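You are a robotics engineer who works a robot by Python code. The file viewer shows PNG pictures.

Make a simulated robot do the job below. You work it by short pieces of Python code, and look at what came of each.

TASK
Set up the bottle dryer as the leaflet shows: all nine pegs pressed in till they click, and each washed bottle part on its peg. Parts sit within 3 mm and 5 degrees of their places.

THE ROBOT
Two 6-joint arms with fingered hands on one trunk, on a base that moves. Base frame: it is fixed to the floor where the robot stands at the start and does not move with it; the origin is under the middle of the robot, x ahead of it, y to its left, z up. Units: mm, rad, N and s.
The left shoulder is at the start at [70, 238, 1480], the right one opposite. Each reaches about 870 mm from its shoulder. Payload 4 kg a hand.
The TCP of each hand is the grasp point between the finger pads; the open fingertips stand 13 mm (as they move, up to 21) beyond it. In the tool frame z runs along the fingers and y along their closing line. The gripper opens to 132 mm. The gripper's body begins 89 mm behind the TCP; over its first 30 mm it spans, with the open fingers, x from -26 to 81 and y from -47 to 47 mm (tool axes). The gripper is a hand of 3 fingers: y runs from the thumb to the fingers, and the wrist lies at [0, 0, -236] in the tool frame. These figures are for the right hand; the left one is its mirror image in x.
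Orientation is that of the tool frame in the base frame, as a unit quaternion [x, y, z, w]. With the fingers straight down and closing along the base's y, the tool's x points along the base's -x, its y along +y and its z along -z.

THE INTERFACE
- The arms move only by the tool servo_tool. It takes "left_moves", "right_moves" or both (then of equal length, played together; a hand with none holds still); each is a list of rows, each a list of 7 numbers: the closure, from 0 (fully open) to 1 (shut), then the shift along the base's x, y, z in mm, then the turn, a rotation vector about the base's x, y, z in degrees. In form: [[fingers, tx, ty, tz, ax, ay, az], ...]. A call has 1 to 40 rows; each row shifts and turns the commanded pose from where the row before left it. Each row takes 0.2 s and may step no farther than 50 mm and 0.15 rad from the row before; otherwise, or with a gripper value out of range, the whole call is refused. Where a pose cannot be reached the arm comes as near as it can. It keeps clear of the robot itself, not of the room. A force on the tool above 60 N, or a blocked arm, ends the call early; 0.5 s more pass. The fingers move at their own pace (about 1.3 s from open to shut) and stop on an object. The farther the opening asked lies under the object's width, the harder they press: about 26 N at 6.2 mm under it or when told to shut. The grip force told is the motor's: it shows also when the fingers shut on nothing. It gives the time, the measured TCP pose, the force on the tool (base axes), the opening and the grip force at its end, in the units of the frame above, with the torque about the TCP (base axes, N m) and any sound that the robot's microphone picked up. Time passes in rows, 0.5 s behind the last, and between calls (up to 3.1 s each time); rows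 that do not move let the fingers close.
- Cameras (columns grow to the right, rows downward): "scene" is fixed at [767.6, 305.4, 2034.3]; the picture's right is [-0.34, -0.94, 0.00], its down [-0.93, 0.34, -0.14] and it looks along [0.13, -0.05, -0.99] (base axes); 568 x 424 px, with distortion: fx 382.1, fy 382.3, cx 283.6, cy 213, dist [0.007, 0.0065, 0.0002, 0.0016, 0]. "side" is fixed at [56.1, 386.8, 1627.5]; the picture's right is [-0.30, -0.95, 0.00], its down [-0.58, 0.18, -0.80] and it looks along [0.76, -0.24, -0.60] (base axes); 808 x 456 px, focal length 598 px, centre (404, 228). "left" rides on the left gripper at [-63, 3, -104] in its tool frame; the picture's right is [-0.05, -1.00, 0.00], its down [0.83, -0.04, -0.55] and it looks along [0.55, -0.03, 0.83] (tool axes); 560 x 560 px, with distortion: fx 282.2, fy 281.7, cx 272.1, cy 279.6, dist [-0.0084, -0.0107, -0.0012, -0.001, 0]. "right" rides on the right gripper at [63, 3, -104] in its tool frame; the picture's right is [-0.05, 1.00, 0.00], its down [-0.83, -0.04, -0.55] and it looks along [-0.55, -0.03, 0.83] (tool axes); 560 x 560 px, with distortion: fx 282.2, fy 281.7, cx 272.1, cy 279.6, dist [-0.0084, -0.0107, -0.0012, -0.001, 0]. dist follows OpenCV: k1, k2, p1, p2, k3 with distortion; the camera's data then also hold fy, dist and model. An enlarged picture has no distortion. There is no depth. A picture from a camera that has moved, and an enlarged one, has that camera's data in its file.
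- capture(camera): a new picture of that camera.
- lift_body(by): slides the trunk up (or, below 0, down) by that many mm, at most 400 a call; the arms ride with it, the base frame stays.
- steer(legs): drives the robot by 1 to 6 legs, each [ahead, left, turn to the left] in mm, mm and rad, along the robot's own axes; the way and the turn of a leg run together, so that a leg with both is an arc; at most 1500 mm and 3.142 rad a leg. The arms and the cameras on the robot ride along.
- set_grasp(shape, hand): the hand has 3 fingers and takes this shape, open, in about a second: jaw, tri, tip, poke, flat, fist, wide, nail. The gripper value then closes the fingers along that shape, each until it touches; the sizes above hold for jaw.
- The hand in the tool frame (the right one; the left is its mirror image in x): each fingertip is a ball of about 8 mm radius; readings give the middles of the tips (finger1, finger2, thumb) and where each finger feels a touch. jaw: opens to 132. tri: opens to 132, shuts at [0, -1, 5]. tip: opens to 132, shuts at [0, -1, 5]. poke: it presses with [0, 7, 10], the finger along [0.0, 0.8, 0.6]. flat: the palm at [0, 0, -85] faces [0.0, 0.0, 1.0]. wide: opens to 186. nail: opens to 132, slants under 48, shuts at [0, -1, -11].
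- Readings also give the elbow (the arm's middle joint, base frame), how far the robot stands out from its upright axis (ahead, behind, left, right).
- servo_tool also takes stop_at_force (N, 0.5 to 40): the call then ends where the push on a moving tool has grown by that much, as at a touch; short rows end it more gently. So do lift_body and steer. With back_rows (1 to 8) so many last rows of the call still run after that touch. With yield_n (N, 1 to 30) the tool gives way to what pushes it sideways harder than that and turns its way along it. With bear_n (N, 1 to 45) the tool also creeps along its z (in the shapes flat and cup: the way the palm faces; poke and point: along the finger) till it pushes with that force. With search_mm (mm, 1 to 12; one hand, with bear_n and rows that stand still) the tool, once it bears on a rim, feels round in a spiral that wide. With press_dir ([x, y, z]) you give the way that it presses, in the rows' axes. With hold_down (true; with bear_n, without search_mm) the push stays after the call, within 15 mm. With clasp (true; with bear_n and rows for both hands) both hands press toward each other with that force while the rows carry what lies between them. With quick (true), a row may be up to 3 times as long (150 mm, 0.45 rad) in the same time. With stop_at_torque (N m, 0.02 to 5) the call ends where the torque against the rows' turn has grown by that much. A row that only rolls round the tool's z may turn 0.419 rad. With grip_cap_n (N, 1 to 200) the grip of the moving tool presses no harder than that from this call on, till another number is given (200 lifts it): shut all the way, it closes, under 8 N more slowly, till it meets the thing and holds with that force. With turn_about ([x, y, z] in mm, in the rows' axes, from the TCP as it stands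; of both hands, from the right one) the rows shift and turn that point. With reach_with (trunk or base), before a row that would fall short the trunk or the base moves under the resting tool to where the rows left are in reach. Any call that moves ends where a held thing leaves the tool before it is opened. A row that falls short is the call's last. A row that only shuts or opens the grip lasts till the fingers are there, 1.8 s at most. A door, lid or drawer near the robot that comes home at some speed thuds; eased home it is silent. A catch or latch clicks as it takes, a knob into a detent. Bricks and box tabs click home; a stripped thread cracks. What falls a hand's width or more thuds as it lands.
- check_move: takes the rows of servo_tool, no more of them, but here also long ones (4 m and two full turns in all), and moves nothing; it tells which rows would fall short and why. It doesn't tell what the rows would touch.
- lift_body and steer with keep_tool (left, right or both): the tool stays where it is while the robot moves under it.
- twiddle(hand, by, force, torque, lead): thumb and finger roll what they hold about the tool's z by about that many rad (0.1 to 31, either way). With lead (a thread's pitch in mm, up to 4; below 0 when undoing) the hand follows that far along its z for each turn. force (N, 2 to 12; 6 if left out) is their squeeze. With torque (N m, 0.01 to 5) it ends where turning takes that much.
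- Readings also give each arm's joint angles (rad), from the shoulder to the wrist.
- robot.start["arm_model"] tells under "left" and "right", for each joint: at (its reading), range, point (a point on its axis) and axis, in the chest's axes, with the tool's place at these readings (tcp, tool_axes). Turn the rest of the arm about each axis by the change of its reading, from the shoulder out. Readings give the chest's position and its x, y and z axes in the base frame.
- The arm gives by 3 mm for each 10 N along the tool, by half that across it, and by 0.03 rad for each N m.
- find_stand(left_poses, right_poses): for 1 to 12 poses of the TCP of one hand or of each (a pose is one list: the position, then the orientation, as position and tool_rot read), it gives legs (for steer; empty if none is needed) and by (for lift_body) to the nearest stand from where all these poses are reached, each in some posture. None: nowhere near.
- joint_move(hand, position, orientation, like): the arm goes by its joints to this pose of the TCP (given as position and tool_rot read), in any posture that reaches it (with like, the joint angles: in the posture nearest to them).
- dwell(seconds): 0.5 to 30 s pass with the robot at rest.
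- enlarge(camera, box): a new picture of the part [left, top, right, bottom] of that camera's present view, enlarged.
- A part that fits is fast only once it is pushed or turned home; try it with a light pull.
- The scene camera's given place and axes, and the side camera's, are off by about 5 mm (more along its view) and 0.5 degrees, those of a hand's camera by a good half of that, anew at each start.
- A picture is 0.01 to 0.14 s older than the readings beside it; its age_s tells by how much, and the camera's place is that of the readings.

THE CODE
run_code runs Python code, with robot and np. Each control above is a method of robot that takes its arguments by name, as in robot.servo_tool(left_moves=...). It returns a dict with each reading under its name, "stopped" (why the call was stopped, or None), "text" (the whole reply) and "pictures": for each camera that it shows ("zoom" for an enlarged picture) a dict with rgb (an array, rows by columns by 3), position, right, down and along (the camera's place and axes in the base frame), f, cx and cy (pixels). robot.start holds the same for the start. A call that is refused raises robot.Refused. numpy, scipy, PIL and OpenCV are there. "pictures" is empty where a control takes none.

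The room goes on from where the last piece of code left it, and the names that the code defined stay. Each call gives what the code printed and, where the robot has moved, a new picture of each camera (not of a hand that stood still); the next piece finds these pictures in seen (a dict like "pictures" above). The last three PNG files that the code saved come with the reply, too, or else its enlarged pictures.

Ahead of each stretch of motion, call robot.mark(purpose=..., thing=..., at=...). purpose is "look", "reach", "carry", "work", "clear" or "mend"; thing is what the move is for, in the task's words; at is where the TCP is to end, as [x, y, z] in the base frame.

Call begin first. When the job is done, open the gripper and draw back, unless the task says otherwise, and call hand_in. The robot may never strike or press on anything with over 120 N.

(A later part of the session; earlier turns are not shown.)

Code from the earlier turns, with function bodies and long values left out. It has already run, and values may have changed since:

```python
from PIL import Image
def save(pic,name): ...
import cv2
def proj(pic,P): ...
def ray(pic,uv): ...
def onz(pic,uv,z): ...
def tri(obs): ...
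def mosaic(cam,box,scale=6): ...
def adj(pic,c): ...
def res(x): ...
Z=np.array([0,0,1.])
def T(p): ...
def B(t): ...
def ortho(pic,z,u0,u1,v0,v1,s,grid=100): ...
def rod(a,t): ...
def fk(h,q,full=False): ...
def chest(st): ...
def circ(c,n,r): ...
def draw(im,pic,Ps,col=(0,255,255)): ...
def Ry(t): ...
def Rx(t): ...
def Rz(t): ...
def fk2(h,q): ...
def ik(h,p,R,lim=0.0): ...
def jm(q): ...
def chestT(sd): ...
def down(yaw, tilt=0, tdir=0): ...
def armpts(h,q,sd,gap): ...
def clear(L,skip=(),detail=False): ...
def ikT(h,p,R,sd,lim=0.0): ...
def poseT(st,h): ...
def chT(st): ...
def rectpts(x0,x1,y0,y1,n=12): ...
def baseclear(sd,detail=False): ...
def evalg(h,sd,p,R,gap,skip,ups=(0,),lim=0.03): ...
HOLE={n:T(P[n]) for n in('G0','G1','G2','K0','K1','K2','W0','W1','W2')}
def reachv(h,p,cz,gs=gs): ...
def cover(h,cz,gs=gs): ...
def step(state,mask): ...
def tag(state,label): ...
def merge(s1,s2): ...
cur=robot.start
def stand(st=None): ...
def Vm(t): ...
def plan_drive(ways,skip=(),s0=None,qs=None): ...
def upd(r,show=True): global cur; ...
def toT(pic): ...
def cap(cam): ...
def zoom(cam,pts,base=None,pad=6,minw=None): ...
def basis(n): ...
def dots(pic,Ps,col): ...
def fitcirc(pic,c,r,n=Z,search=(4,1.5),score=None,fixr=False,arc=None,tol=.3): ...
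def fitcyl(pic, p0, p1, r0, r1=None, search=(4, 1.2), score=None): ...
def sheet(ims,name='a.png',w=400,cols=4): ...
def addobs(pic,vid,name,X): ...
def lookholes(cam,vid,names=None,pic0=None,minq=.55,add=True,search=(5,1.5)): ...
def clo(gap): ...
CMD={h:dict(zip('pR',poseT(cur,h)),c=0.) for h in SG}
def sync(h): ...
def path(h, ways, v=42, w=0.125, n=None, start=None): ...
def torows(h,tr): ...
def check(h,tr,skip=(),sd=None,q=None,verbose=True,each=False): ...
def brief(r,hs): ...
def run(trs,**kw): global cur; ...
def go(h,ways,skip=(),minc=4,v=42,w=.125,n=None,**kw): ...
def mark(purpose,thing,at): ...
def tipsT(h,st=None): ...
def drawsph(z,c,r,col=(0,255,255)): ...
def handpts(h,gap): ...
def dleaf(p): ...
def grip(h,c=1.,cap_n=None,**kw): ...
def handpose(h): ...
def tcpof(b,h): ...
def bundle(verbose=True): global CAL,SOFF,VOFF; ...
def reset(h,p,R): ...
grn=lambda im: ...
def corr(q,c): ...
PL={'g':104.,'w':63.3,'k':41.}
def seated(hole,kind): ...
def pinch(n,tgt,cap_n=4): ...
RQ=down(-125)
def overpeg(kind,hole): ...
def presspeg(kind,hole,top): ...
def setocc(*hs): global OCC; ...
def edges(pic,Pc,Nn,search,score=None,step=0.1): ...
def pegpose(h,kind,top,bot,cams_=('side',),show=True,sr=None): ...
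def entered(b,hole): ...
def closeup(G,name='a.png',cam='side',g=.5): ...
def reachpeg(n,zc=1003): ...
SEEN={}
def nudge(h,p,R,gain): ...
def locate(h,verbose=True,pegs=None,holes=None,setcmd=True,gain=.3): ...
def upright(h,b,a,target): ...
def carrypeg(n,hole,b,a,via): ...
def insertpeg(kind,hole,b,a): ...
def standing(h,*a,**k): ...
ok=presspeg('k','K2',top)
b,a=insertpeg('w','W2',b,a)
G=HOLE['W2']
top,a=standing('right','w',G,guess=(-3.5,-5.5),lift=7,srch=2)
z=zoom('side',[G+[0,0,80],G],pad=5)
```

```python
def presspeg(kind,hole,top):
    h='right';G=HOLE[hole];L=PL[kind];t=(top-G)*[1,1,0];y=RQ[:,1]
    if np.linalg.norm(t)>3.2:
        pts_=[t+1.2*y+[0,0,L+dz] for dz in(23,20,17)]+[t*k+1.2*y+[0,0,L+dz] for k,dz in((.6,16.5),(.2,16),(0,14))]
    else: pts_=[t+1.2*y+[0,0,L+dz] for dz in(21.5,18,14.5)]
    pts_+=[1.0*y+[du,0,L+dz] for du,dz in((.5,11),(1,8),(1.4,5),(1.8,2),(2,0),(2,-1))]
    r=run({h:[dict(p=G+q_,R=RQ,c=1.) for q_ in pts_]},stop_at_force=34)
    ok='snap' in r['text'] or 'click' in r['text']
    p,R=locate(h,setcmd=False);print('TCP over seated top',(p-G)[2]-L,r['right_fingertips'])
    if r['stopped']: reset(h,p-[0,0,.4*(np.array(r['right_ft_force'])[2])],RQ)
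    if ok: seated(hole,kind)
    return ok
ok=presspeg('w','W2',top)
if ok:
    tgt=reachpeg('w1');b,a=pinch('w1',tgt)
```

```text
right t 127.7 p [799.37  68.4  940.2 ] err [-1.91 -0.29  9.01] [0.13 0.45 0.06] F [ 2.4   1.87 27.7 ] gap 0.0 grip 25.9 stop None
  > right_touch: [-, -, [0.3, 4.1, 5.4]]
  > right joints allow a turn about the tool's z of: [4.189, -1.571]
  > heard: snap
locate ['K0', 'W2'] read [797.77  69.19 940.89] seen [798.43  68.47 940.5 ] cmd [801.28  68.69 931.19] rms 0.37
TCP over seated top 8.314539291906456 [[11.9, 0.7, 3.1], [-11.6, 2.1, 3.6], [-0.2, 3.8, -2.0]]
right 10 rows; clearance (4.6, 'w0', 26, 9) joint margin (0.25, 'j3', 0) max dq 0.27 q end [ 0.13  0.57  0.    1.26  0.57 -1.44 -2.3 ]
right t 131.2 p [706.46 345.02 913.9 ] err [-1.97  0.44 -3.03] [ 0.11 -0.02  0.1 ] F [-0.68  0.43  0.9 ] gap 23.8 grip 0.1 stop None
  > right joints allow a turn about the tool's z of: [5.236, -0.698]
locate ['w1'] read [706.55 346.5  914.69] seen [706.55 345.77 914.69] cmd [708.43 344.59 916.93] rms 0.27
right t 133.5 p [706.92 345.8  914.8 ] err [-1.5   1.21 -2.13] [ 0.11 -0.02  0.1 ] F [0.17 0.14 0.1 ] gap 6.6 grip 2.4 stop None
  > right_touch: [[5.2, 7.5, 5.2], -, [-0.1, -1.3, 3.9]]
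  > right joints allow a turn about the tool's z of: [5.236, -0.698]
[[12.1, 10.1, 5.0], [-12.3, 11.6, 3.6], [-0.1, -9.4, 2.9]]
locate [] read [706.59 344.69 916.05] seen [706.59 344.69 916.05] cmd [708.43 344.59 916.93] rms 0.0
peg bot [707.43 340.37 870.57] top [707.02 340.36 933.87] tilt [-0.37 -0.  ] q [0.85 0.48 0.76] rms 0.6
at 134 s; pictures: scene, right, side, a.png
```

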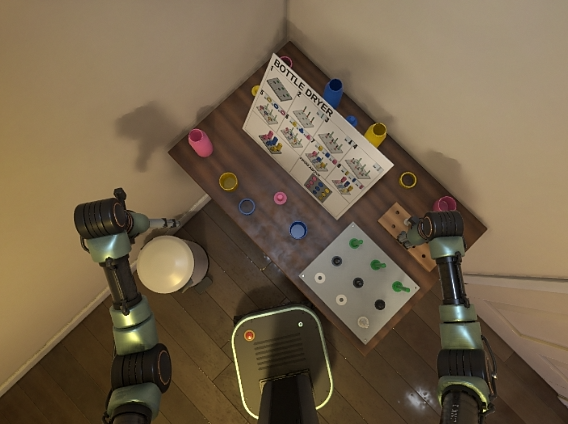

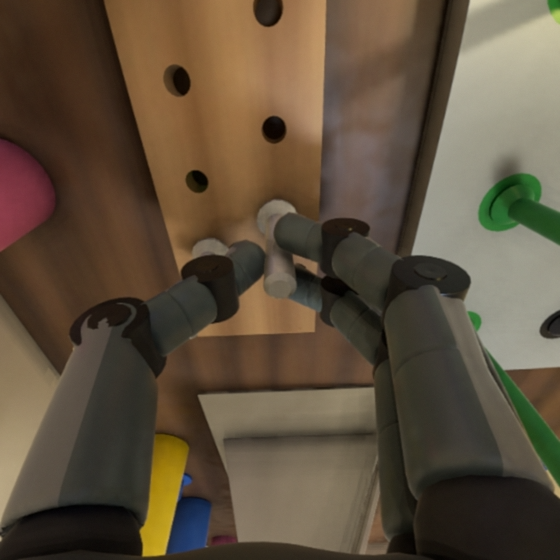

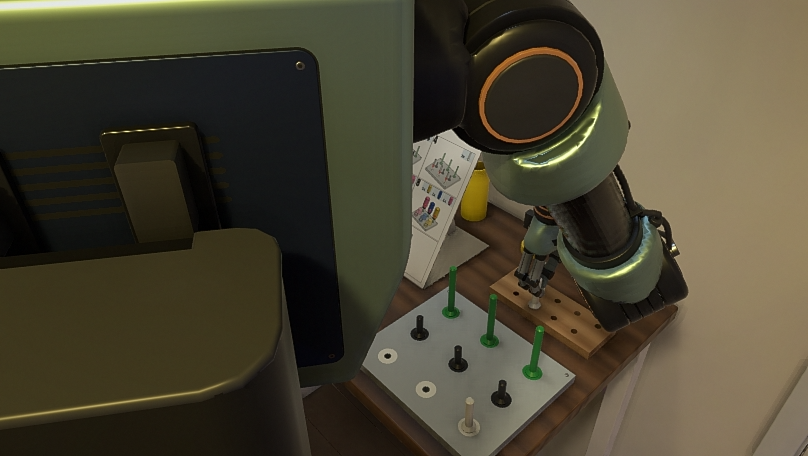

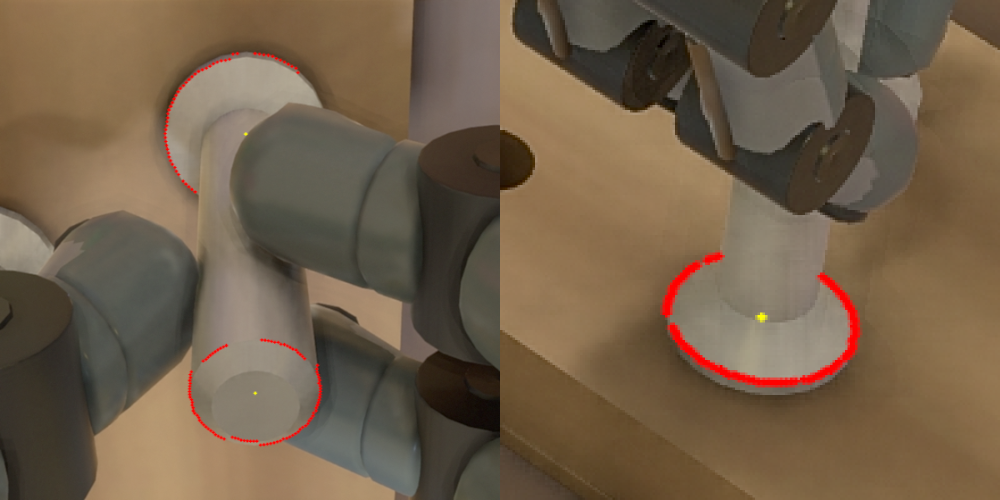

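```python
b,a=carrypeg('w1','W1',b,a,via=[((715,325,970),0),((752,217,1000),0),((735,115,990),-28)])
assert np.linalg.norm((b-HOLE['W1'])[:2])<5
b,a=insertpeg('w','W1',b,a);closeup(HOLE['W1'],'b.png',g=1)
```

```text
right 13 rows; clearance (5.9, 'table', 43, 12) joint margin (0.24, 'j5', 9) max dq 0.29 q end [-0.41  0.05  0.    2.05  0.04 -1.63 -1.5 ]
right t 137.0 p [712.81  73.14 931.3 ] err [ 0.89 -0.1  -0.05] [-0.12  0.04 -0.1 ] F [-0.89 -0.25  0.1 ] gap 6.7 grip 2.8 stop None
  > right_touch: [[4.5, 6.8, 4.9], [-5.5, 7.3, 4.5], [-0.8, -0.4, 3.0]]
  > right joints allow a turn about the tool's z of: [4.363, -1.396]
locate ['G0', 'K0', 'K2', 'W1'] read [711.42  73.01 932.38] seen [712.55  73.54 930.88] cmd [711.93  73.23 931.35] rms 0.95
peg bot [711.64  69.71 884.74] top [709.4   69.63 948.  ] tilt [-2.03 -0.07] q [0.66 0.51 0.57] rms 0.52
off [ 1.75  0.33 15.88]
right t 138.5 p [712.45  71.87 920.6 ] err [ 0.02 -1.39  2.16] [-0.08 -0.11  0.12] F [-0.89 -0.03  2.6 ] gap 5.9 grip 2.9 stop None
  > right_touch: [[5.9, 6.0, 4.7], [-5.3, 7.0, 3.9], [0.2, -0.9, 3.3]]
  > right joints allow a turn about the tool's z of: [4.363, -1.396]
locate ['G0', 'K0', 'K2', 'W1'] read [712.85  72.64 920.51] seen [712.77  72.54 919.74] cmd [712.43  73.27 918.44] rms 0.59
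peg bot [709.8   69.19 876.95] top [708.81  68.86 940.24] tilt [-0.89 -0.3 ] q [0.8  0.39 0.55] rms 0.4
off [-0.09 -0.19  8.08] hand says [ 0.58 -0.94  4.8 ]
at 138 s; pictures: scene, right, side, a.png, b.png
```

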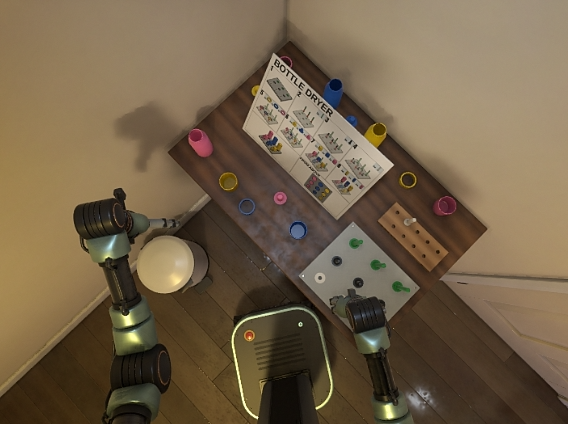

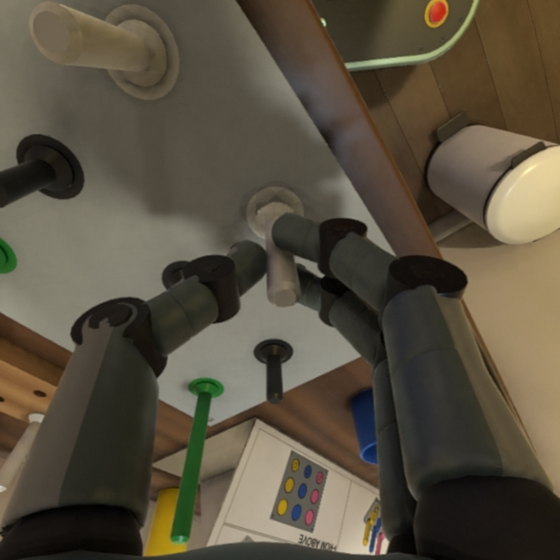

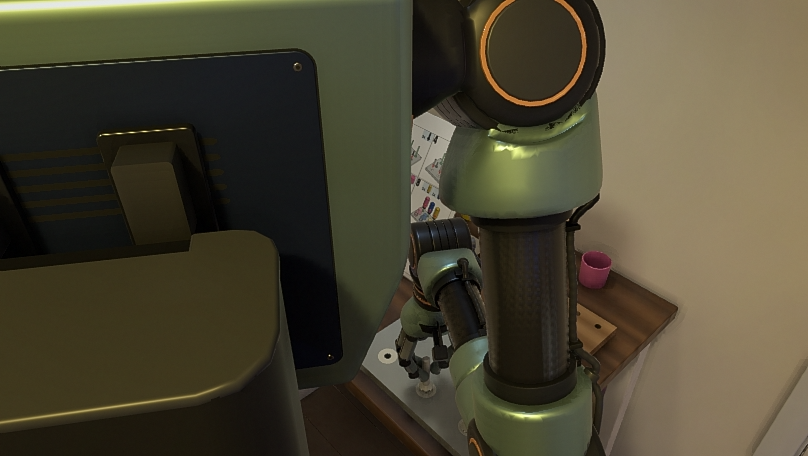

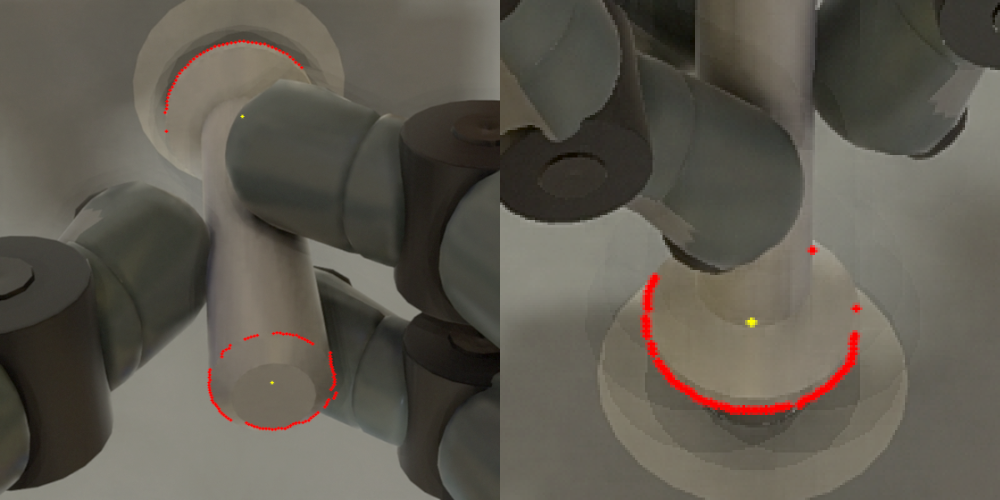

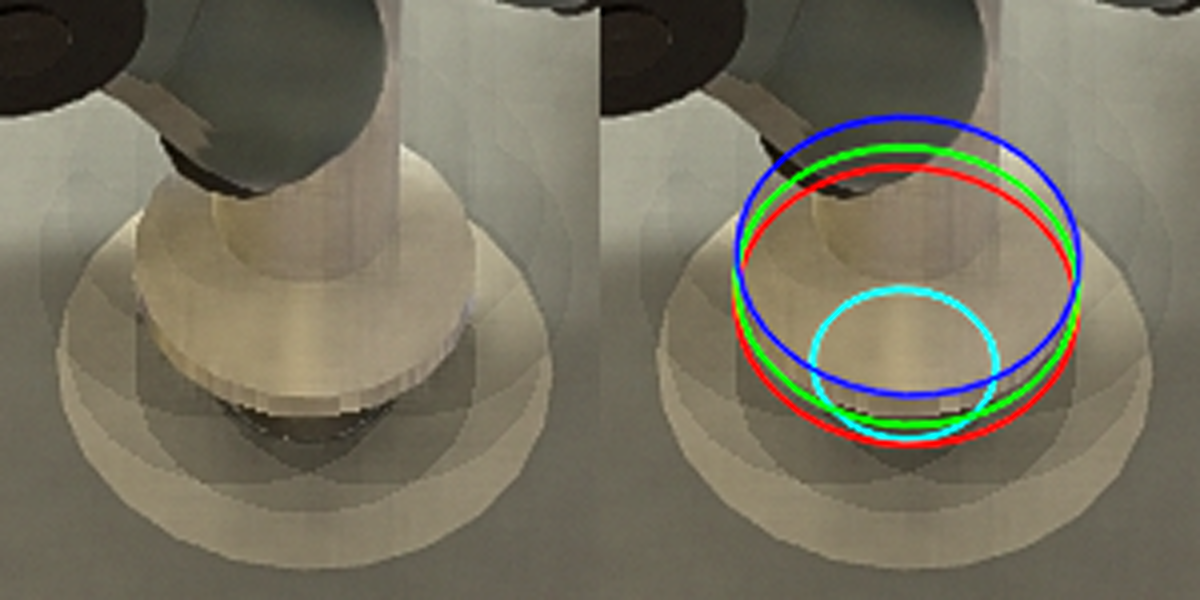

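```python
top,a=overpeg('w','W1')
top,a=standing('right','w',HOLE['W1'],guess=(top-HOLE['W1'])[:2]*.9,lift=7,srch=2)
assert np.linalg.norm((top-HOLE['W1'])[:2])<9
ok=presspeg('w','W1',top)
if ok:
    tgt=reachpeg('w0');b,a=pinch('w0',tgt)
```

```text
right t 142.6 p [709.85  67.9  959.  ] err [ 0.53 -0.66  0.84] [-0.17 -0.3  -0.17] F [ 0.5  -0.12  0.4 ] gap 0.0 grip 25.7 stop None
  > right joints allow a turn about the tool's z of: [4.363, -1.396]
locate ['G0', 'K0', 'K2', 'W1'] read [710.67  67.67 958.07] seen [710.37  68.27 957.71] cmd [709.32  68.56 958.16] rms 0.58
   right (np.float64(-0.08), np.float64(0.72))
   side (np.float64(-0.1), np.float64(0.97))
standing: top-G [-1.01 -0.98 70.29] tilt [-0.83 -0.79] base [0.03 0.02] rms 0.17
   right (np.float64(-0.08), np.float64(0.73))
   side (np.float64(-0.09), np.float64(0.98))
standing: top-G [-1.5  -0.54 70.28] tilt [-1.22 -0.45] base [0.03 0.02] rms 0.17
right t 144.7 p [708.98  68.4  941.1 ] err [-2.33 -0.15  9.94] [ 0.23  0.4  -0.05] F [ 1.37  2.01 23.7 ] gap 0.0 grip 25.5 stop None
  > right_touch: [-, -, [1.2, 4.2, 4.4]]
  > right joints allow a turn about the tool's z of: [4.363, -1.396]
  > heard: snap
locate ['G0', 'K0', 'K1', 'K2', 'W1'] read [708.72  69.39 942.74] seen [709.88  68.92 941.64] cmd [711.32  68.56 931.16] rms 2.31
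TCP over seated top 9.474860949901839 [[11.8, 2.1, 2.4], [-11.3, 0.8, 3.3], [-0.3, 3.7, -0.8]]
right 11 rows; clearance (14.9, 'G1', 29, 2) joint margin (0.2, 'j5', 0) max dq 0.19 q end [ 0.33  0.53  0.    1.    0.51 -1.4  -2.42]
right t 148.2 p [688.68 384.36 916.3 ] err [ 1.44 -0.02 -0.63] [-0.04  0.36 -0.24] F [ 0.06 -0.36  0.1 ] gap 24.2 grip 0.1 stop None
  > right joints allow a turn about the tool's z of: [5.411, -0.524]
locate ['w0'] read [687.84 383.76 917.23] seen [687.85 384.26 917.23] cmd [687.24 384.39 916.93] rms 0.19
right t 151.0 p [686.09 384.24 916.5 ] err [-1.15 -0.15 -0.43] [-0.11  0.02 -0.02] F [ 0.02 -0.67 -0.1 ] gap 7.2 grip 3.3 stop None
  > right_touch: [[5.9, 5.9, 5.2], [-3.6, 6.5, 4.3], [0.6, -2.7, 2.5]]
  > right joints allow a turn about the tool's z of: [5.411, -0.524]
[[12.1, 10.7, 4.8], [-12.6, 9.3, 3.5], [-0.4, -11.5, 3.3]]
locate [] read [688.44 384.09 916.71] seen [688.44 384.09 916.71] cmd [687.24 384.39 916.93] rms 0.0
peg bot [688.78 379.67 869.56] top [689.28 381.19 932.84] tilt [0.46 1.38] q [0.86 0.56 0.82] rms 1.1
at 151 s; pictures: scene, right, side, a.png
```

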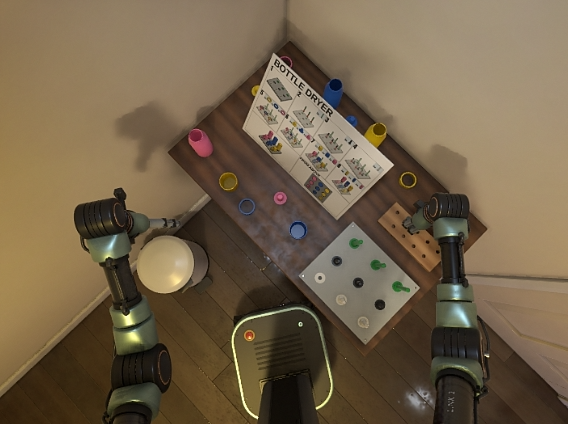

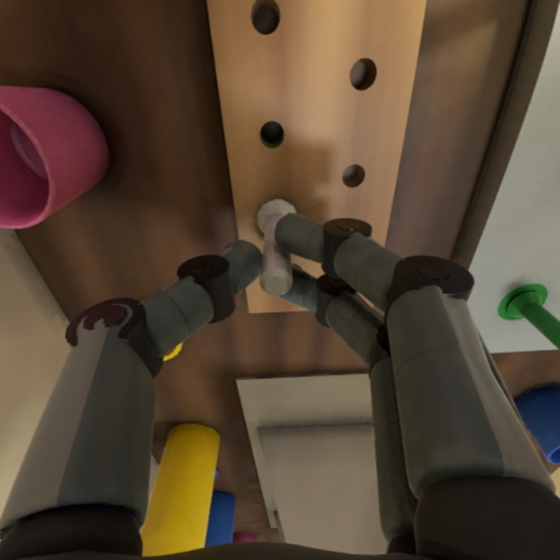

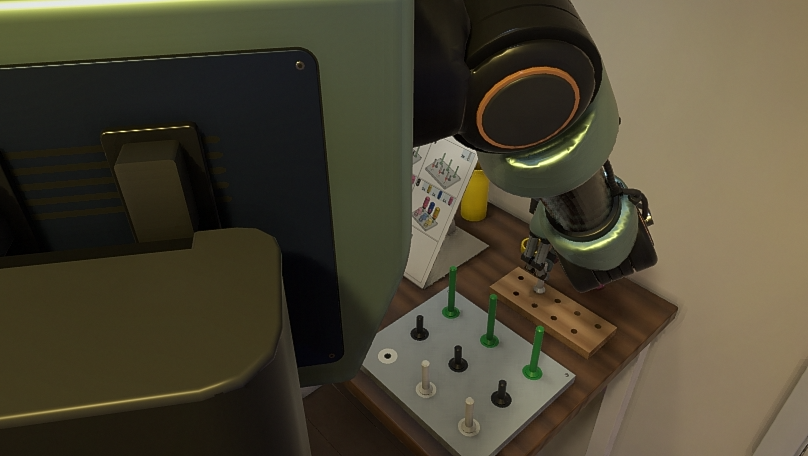

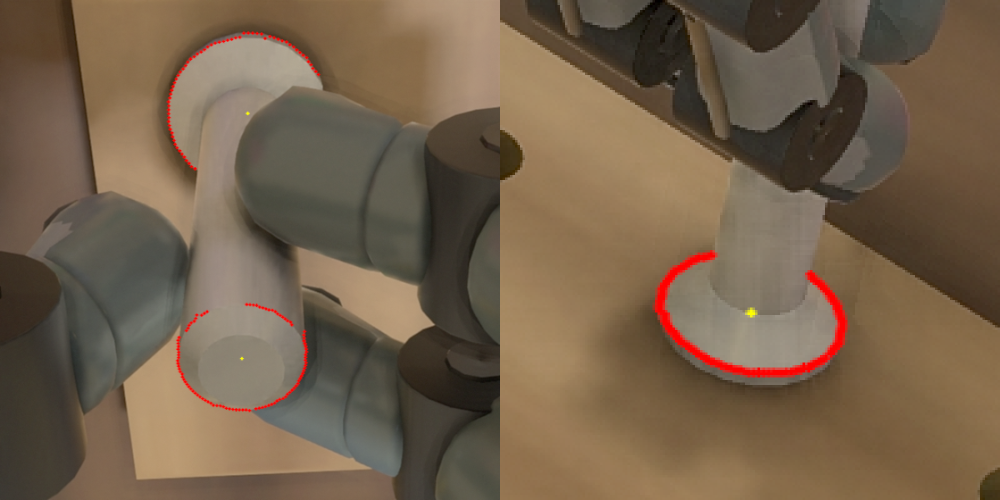

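```python
b,a=carrypeg('w0','W0',b,a,via=[((680,355,970),0),((665,217,995),0),((642,115,985),-28)])
assert np.linalg.norm((b-HOLE['W0'])[:2])<5
b,a=insertpeg('w','W0',b,a);closeup(HOLE['W0'],'b.png',g=1)
```

```text
right 14 rows; clearance (5.9, 'table', 43, 13) joint margin (0.14, 'j5', 8) max dq 0.3 q end [-0.16 -0.17  0.    1.84 -0.19 -1.69 -1.57]
right t 154.7 p [620.24  71.73 933.5 ] err [-1.1  -0.56  0.33] [-0.04 -0.01  0.04] F [0.  0.  0.2] gap 6.4 grip 3.5 stop None
  > right_touch: [[5.4, 5.1, 4.4], [-5.2, 5.4, 4.6], [-0.2, -2.5, 3.9]]
  > right joints allow a turn about the tool's z of: [4.538, -1.396]
locate ['K1', 'W0'] read [621.01  72.42 933.7 ] seen [621.4   72.31 934.21] cmd [621.34  72.29 933.17] rms 0.27
peg bot [623.07  72.08 887.27] top [618.97  67.38 950.26] tilt [-3.71 -4.25] q [0.75 0.48 0.42] rms 2.34
off [ 3.03  2.9  18.33]
right t 156.1 p [620.35  73.88 920.9 ] err [-1.06  0.98  1.67] [-0.03  0.02 -0.07] F [-0.04 -0.09  2.9 ] gap 5.6 grip 4.0 stop None
  > right_touch: [[5.8, 6.7, 4.5], [-5.3, 4.6, 3.9], [0.3, -1.9, 3.9]]
  > right joints allow a turn about the tool's z of: [4.538, -1.396]
locate ['W0'] read [619.25  72.67 921.34] seen [620.72  72.64 921.02] cmd [621.41  72.91 919.23] rms 0.52
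peg bot [619.67  69.16 876.87] top [617.2   69.26 940.12] tilt [-2.23  0.09] q [0.81 0.53 0.62] rms 0.92
off [-0.38 -0.03  7.93] hand says [-0.75 -0.27  5.29]
at 156 s; pictures: scene, right, side, a.png, b.png
```

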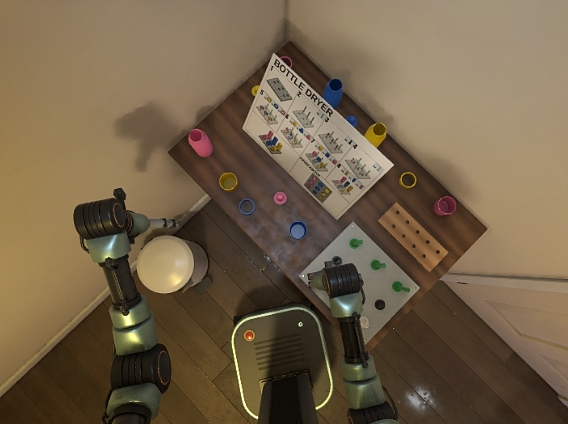

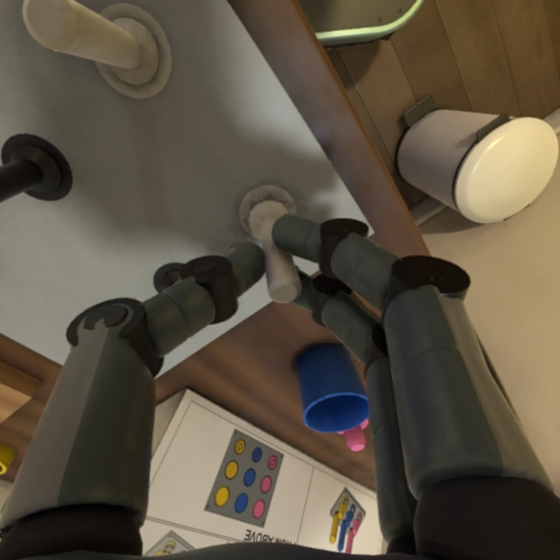

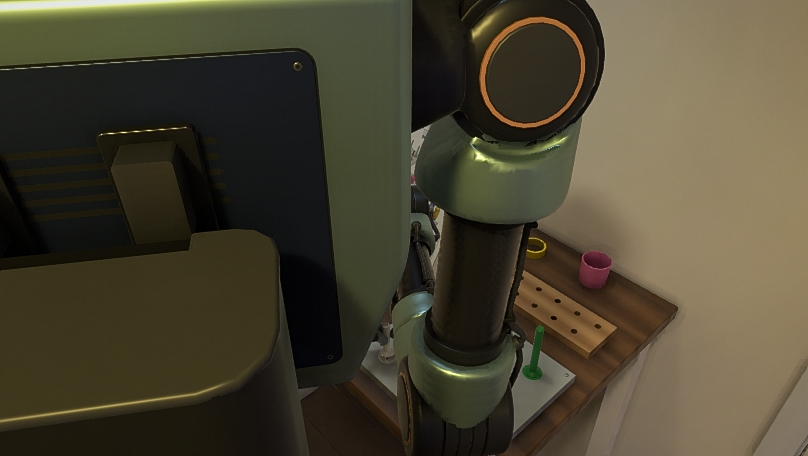

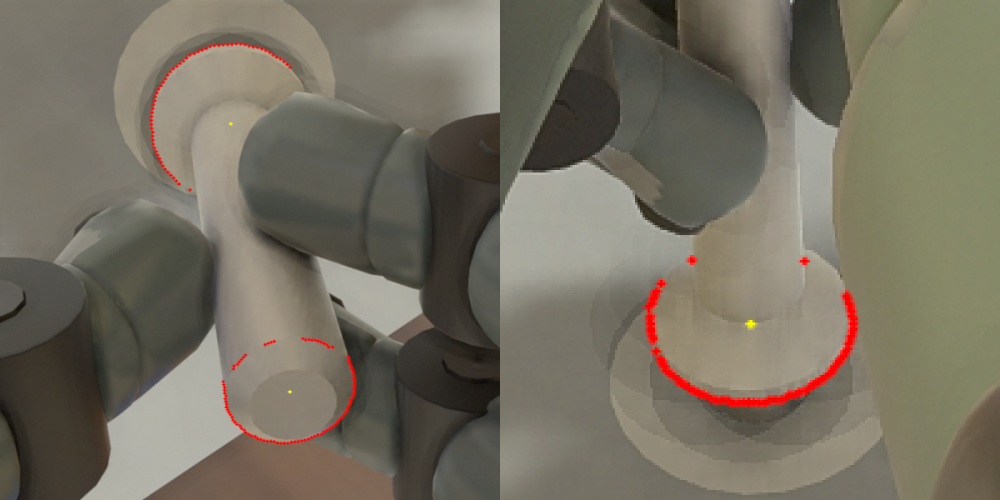

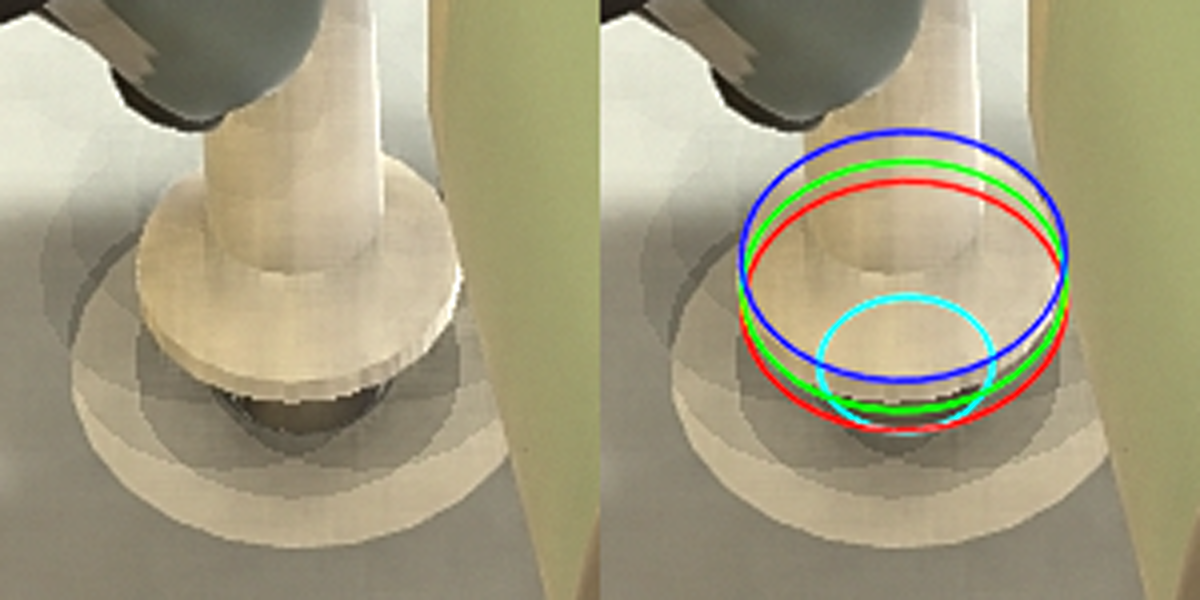

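```python
top,a=overpeg('w','W0')
top,a=standing('right','w',HOLE['W0'],guess=(top-HOLE['W0'])[:2]*.9,lift=7,srch=2)
assert np.linalg.norm((top-HOLE['W0'])[:2])<9
ok=presspeg('w','W0',top)
if ok:
    mark('clear','white peg',HOLE['W0']+[0,0,90])
    run({'right':path('right',[(HOLE['W0']+[0,0,80],RQ,None),(HOLE['W0']+[-8,0,96],RQ,clo(20))],v=25)})
```

```text
right t 158.8 p [618.8   69.09 949.7 ] err [-0.67  0.73 -8.54] [-0.2   0.11  0.18] F [-0.04 -0.09 -0.1 ] gap 23.6 grip 0.0 stop None
  > right hand out of reach, approached as far as the arm can: row 6 (row 6: the arm would meet the robot's body; short by 7.0 mm and 0.0 rad)
  > right joints allow a turn about the tool's z of: [4.538, -1.396]
locate ['K1', 'W0'] read [618.88  69.   950.37] seen [619.7   68.35 950.57] cmd [619.47  68.36 958.24] rms 0.38
   right (np.float64(-0.05), np.float64(0.98))
   side (np.float64(-0.02), np.float64(0.7))
standing: top-G [ 9.95 -9.23 69.  ] tilt [ 8.09 -7.16] base [-0.26 -0.2 ] rms 5.84
   right (np.float64(-1.11), np.float64(0.7))
   side (np.float64(2.46), np.float64(0.67))
standing: top-G [ 0.   0.  70.3] tilt [0. 0.] base [0. 0.] rms 0.0
right t 161.0 p [622.04  69.91 927.5 ] err [ 0.57  1.55 -3.74] [-0.14  0.21  0.06] F [0.04 0.09 5.8 ] gap 0.0 grip 26.3 stop None
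  > right_touch: [-, [-6.9, 15.1, -7.2], [1.0, 3.2, 0.8]]
  > right joints allow a turn about the tool's z of: [4.538, -1.396]
locate ['K1', 'W0'] read [621.54  70.   927.79] seen [621.89  68.95 927.85] cmd [621.47  68.36 931.24] rms 0.38
TCP over seated top -4.3852242683481535 [[12.4, 1.2, 2.6], [-11.9, -1.0, 1.0], [0.0, 0.3, -0.7]]
at 161 s; pictures: scene, right, side, a.png
```

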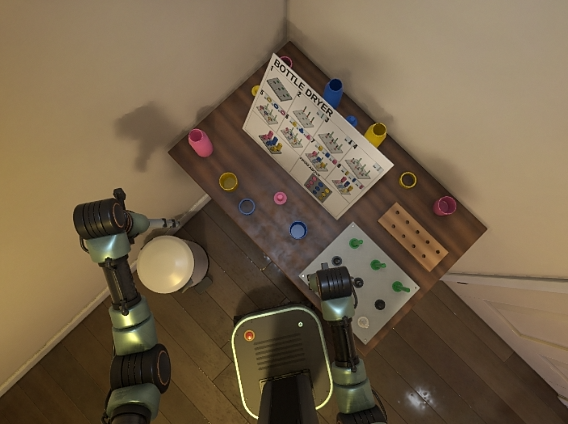

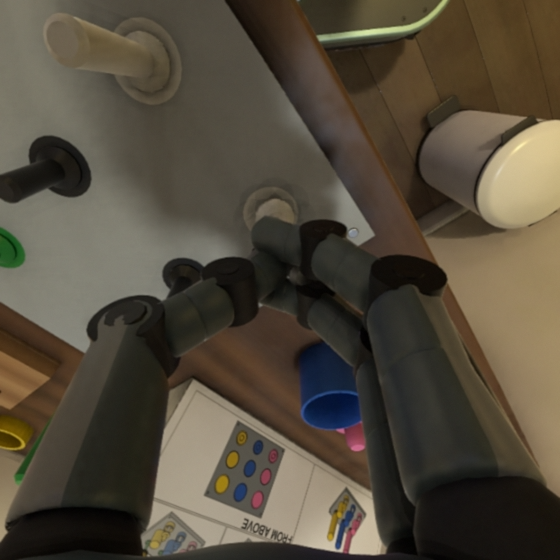

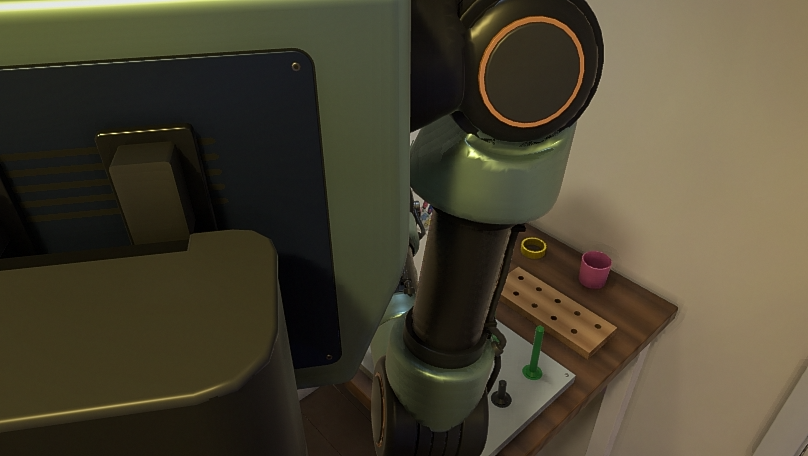

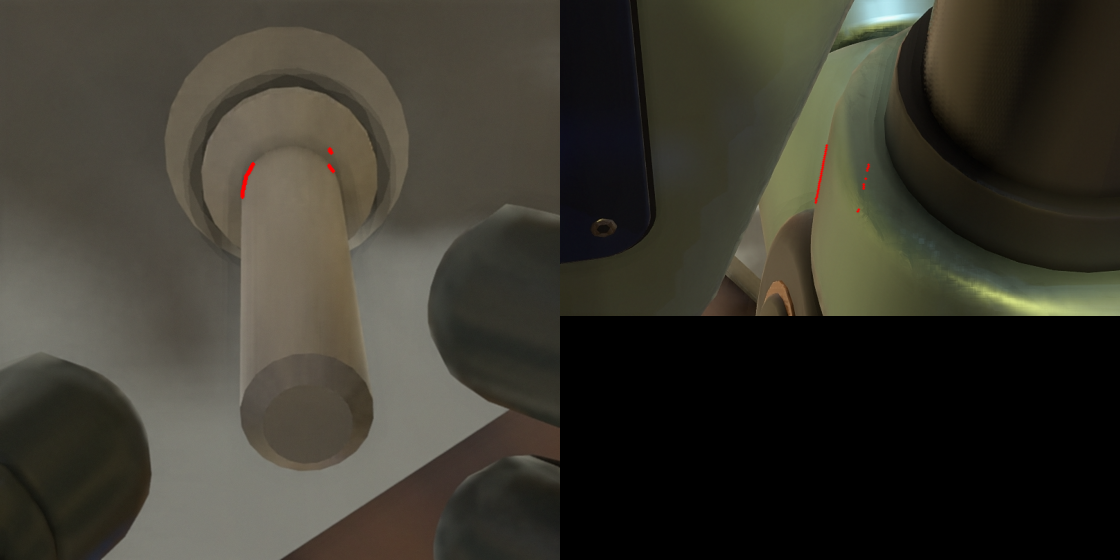

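```python
G=HOLE['W0']
z=zoom('right',[G,G+[0,0,80]],pad=45);z['ov']=(255*(z['rgb']/255)**.6).astype(np.uint8);draw(z['ov'],z,circ(G,Z,5.9));draw(z['ov'],z,circ(G+[0,0,9],Z,11),(255,0,0));Image.fromarray(cv2.resize(z['ov'],None,fx=2,fy=2,interpolation=cv2.INTER_CUBIC)).save('a.png')
z=zoom('left',[G,G+[0,0,80]],pad=15)
if z is not None: Image.fromarray((255*(z['rgb']/255)**.7).astype(np.uint8)).save('b.png')
print(cur['right_joint angles'],cur['chest position'])
```

```text
[-0.18, -0.152, 0.0, 1.852, -0.145, -1.665, -1.567] [358.5, 455.3, 1479.2]
at 161 s; pictures: a.png, b.png
```

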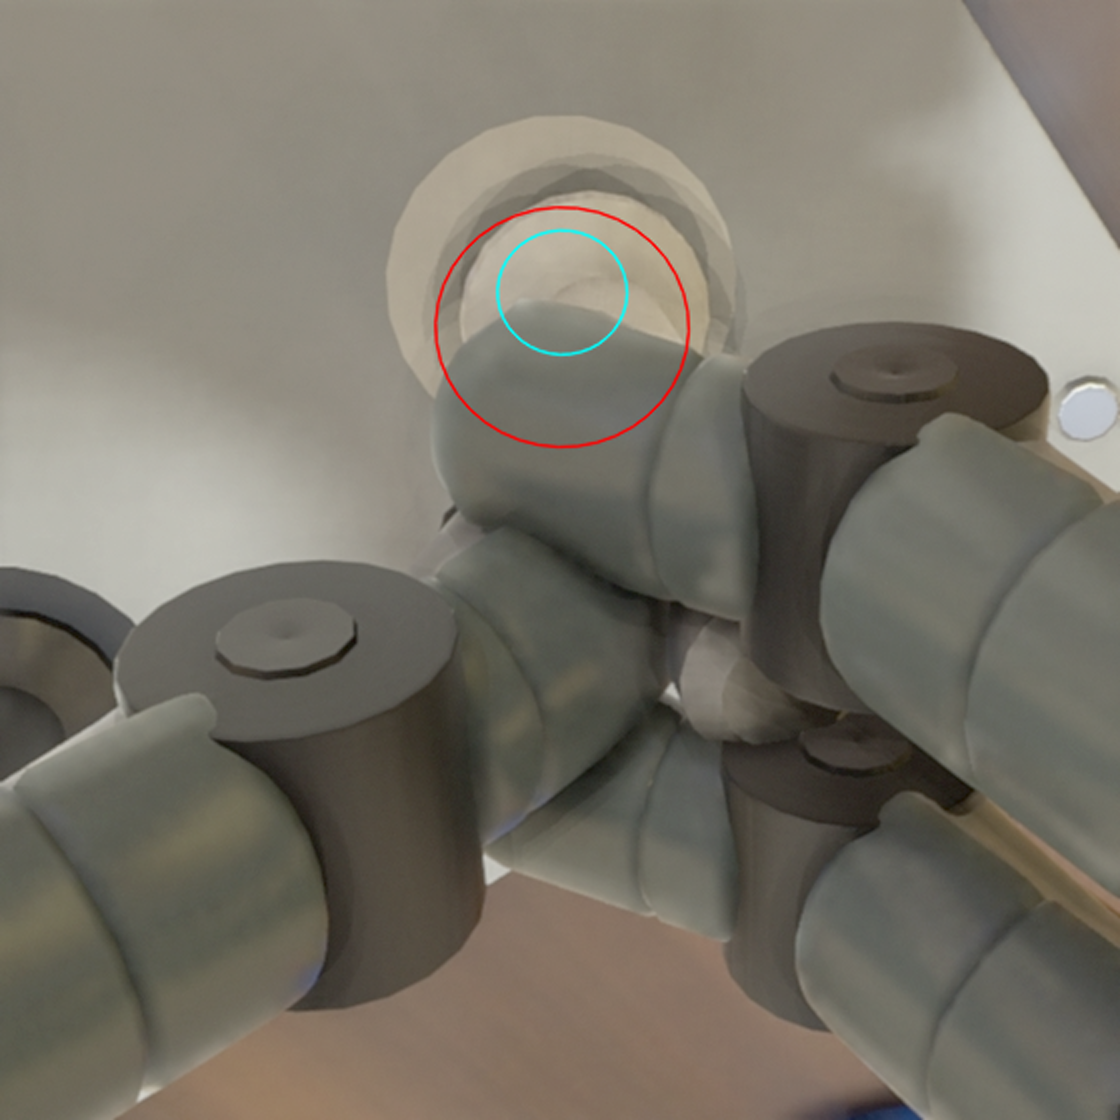

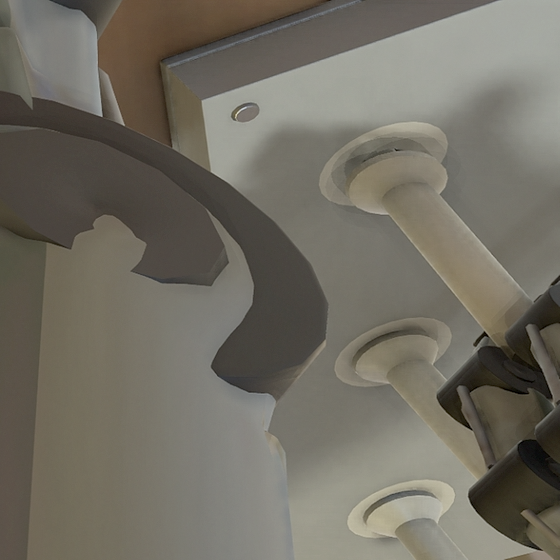

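```python
p,R=SEEN['right'];CMD['right']['p']=np.array([p[0],p[1],925.6]);s=CMD['right']['p'].copy()
mark('mend','white peg',s+[7.5,12,2])
tr=[dict(p=s+np.array([7.5,12,1.5])*k,R=RQ,c=1.) for k in(.2,.45,.7,.9,1)]
print(robot.check_move(right_moves=torows('right',tr))['text'])
r=run({'right':tr},stop_at_force=10);print(r['right_fingertips'])
p,R=locate('right',setcmd=False)
z=zoom('right',[G,G+[0,0,80]],pad=45);z['ov']=(255*(z['rgb']/255)**.6).astype(np.uint8);draw(z['ov'],z,circ(G+[0,0,9],Z,11),(255,0,0));draw(z['ov'],z,circ(G+[0,0,69],Z,6),(255,0,0));a1=z['ov']
z=zoom('left',[G,G+[0,0,80]],pad=15);z['ov']=(255*(z['rgb']/255)**.7).astype(np.uint8);draw(z['ov'],z,np.array([G,G+[0,0,70]]),(255,0,0));draw(z['ov'],z,np.array([HOLE['W1'],HOLE['W1']+[0,0,63]]),(255,0,0))
sheet([a1,z['ov']],w=700)
```

```text
every row is in reach
right fingertips at the last pose, as now bent (base frame): [[676.0, 203.0, 924.0], [699.0, 196.0, 926.0], [687.0, 199.0, 927.0]]
right t 162.5 p [630.5   79.67 927.9 ] err [ 1.11 -1.28  0.8 ] [-0.2   0.11  0.18] F [-0.11 -0.72  1.3 ] gap 0.0 grip 26.3 stop None
  > right_touch: [-, [-6.1, 14.3, -7.8], -]
  > right joints allow a turn about the tool's z of: [4.538, -1.396]
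[[12.4, 1.2, 2.6], [-12.4, -2.8, 0.8], [0.0, 0.3, -0.7]]
locate ['K1', 'W0'] read [628.91  80.95 928.55] seen [630.32  79.93 928.28] cmd [629.39  80.95 927.1 ] rms 0.58
at 163 s; pictures: scene, right, side, a.png
```

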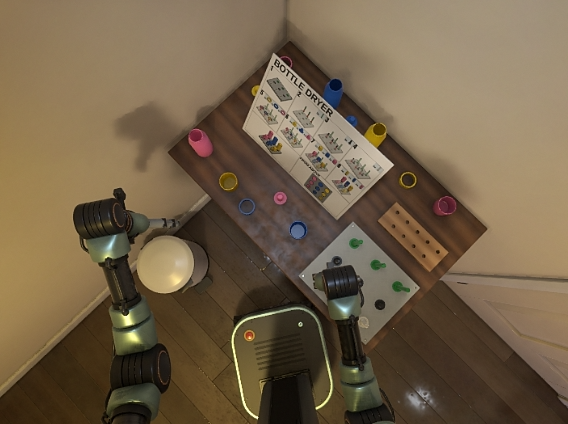

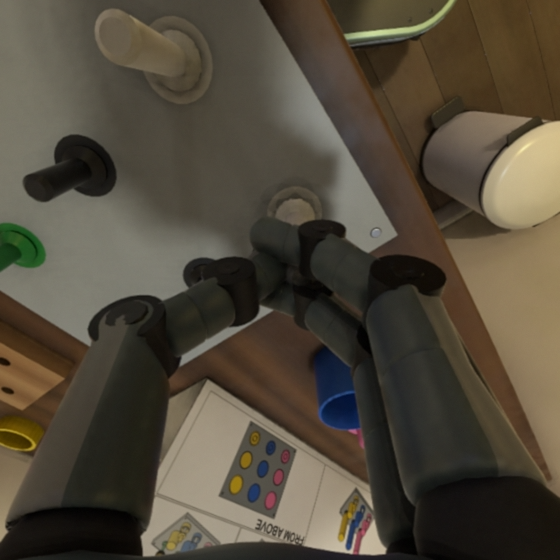

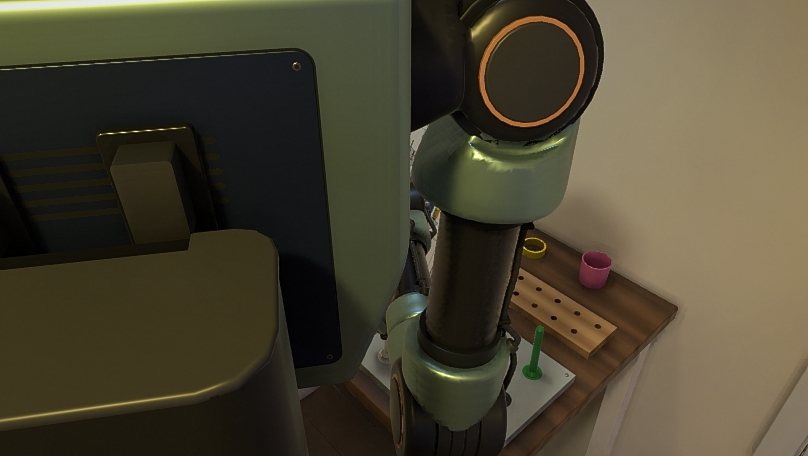

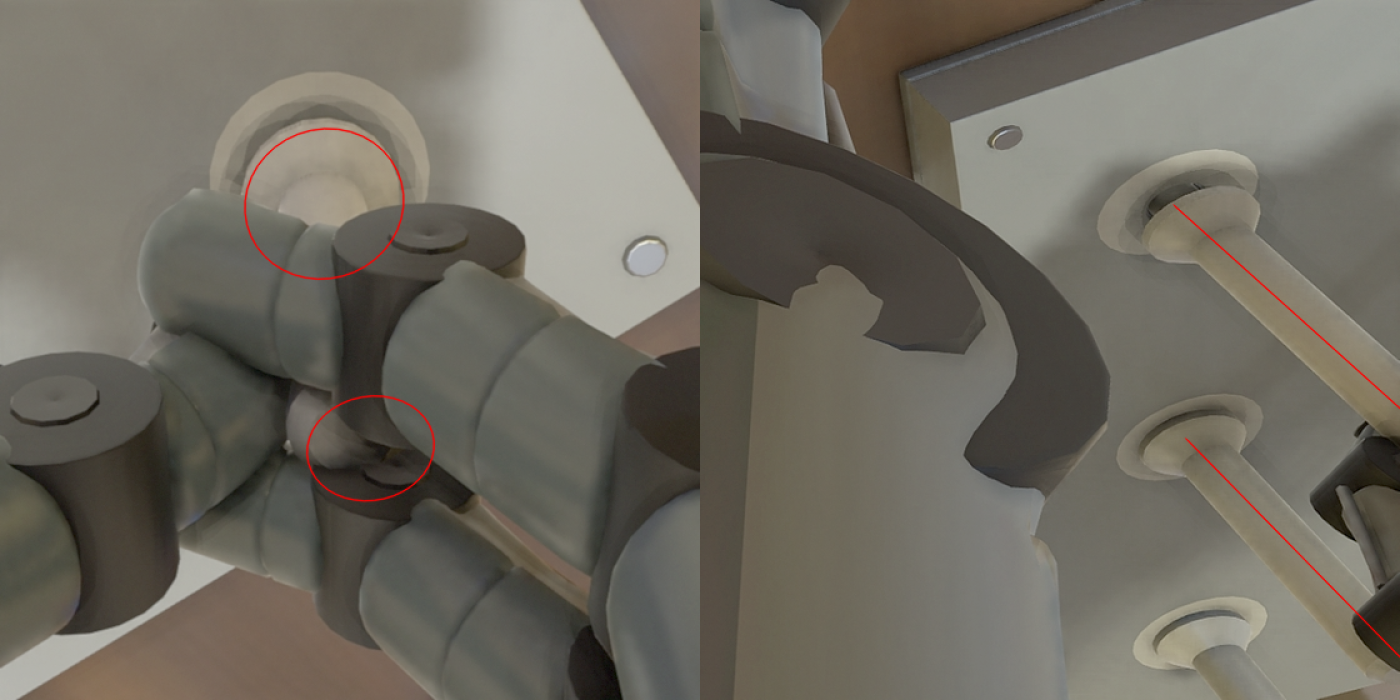

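```python
def flangeh(G,cam='left'):
    z=zoom(cam,[G,G+[0,0,20]],pad=8);z['ov']=(255*(z['rgb']/255)**.7).astype(np.uint8);draw(z['ov'],z,circ(G+[0,0,8],Z,11),(255,0,0));return z['ov']
i0=flangeh(G)
s=CMD['right']['p'].copy()
r=run({'right':[dict(p=s+[0,0,dz],R=RQ,c=1.) for dz in(2,4)]})
sheet([i0,flangeh(G)],w=600)
```

```text
right t 164.0 p [628.7   79.83 932.6 ] err [-0.69 -1.11  1.5 ] [-0.14  0.21  0.18] F [-0.47  0.66  0.3 ] gap 0.0 grip 26.3 stop None
  > right_touch: [-, [-6.2, 14.6, -8.1], -]
  > right joints allow a turn about the tool's z of: [4.538, -1.396]
at 164 s; pictures: scene, right, side, a.png
```

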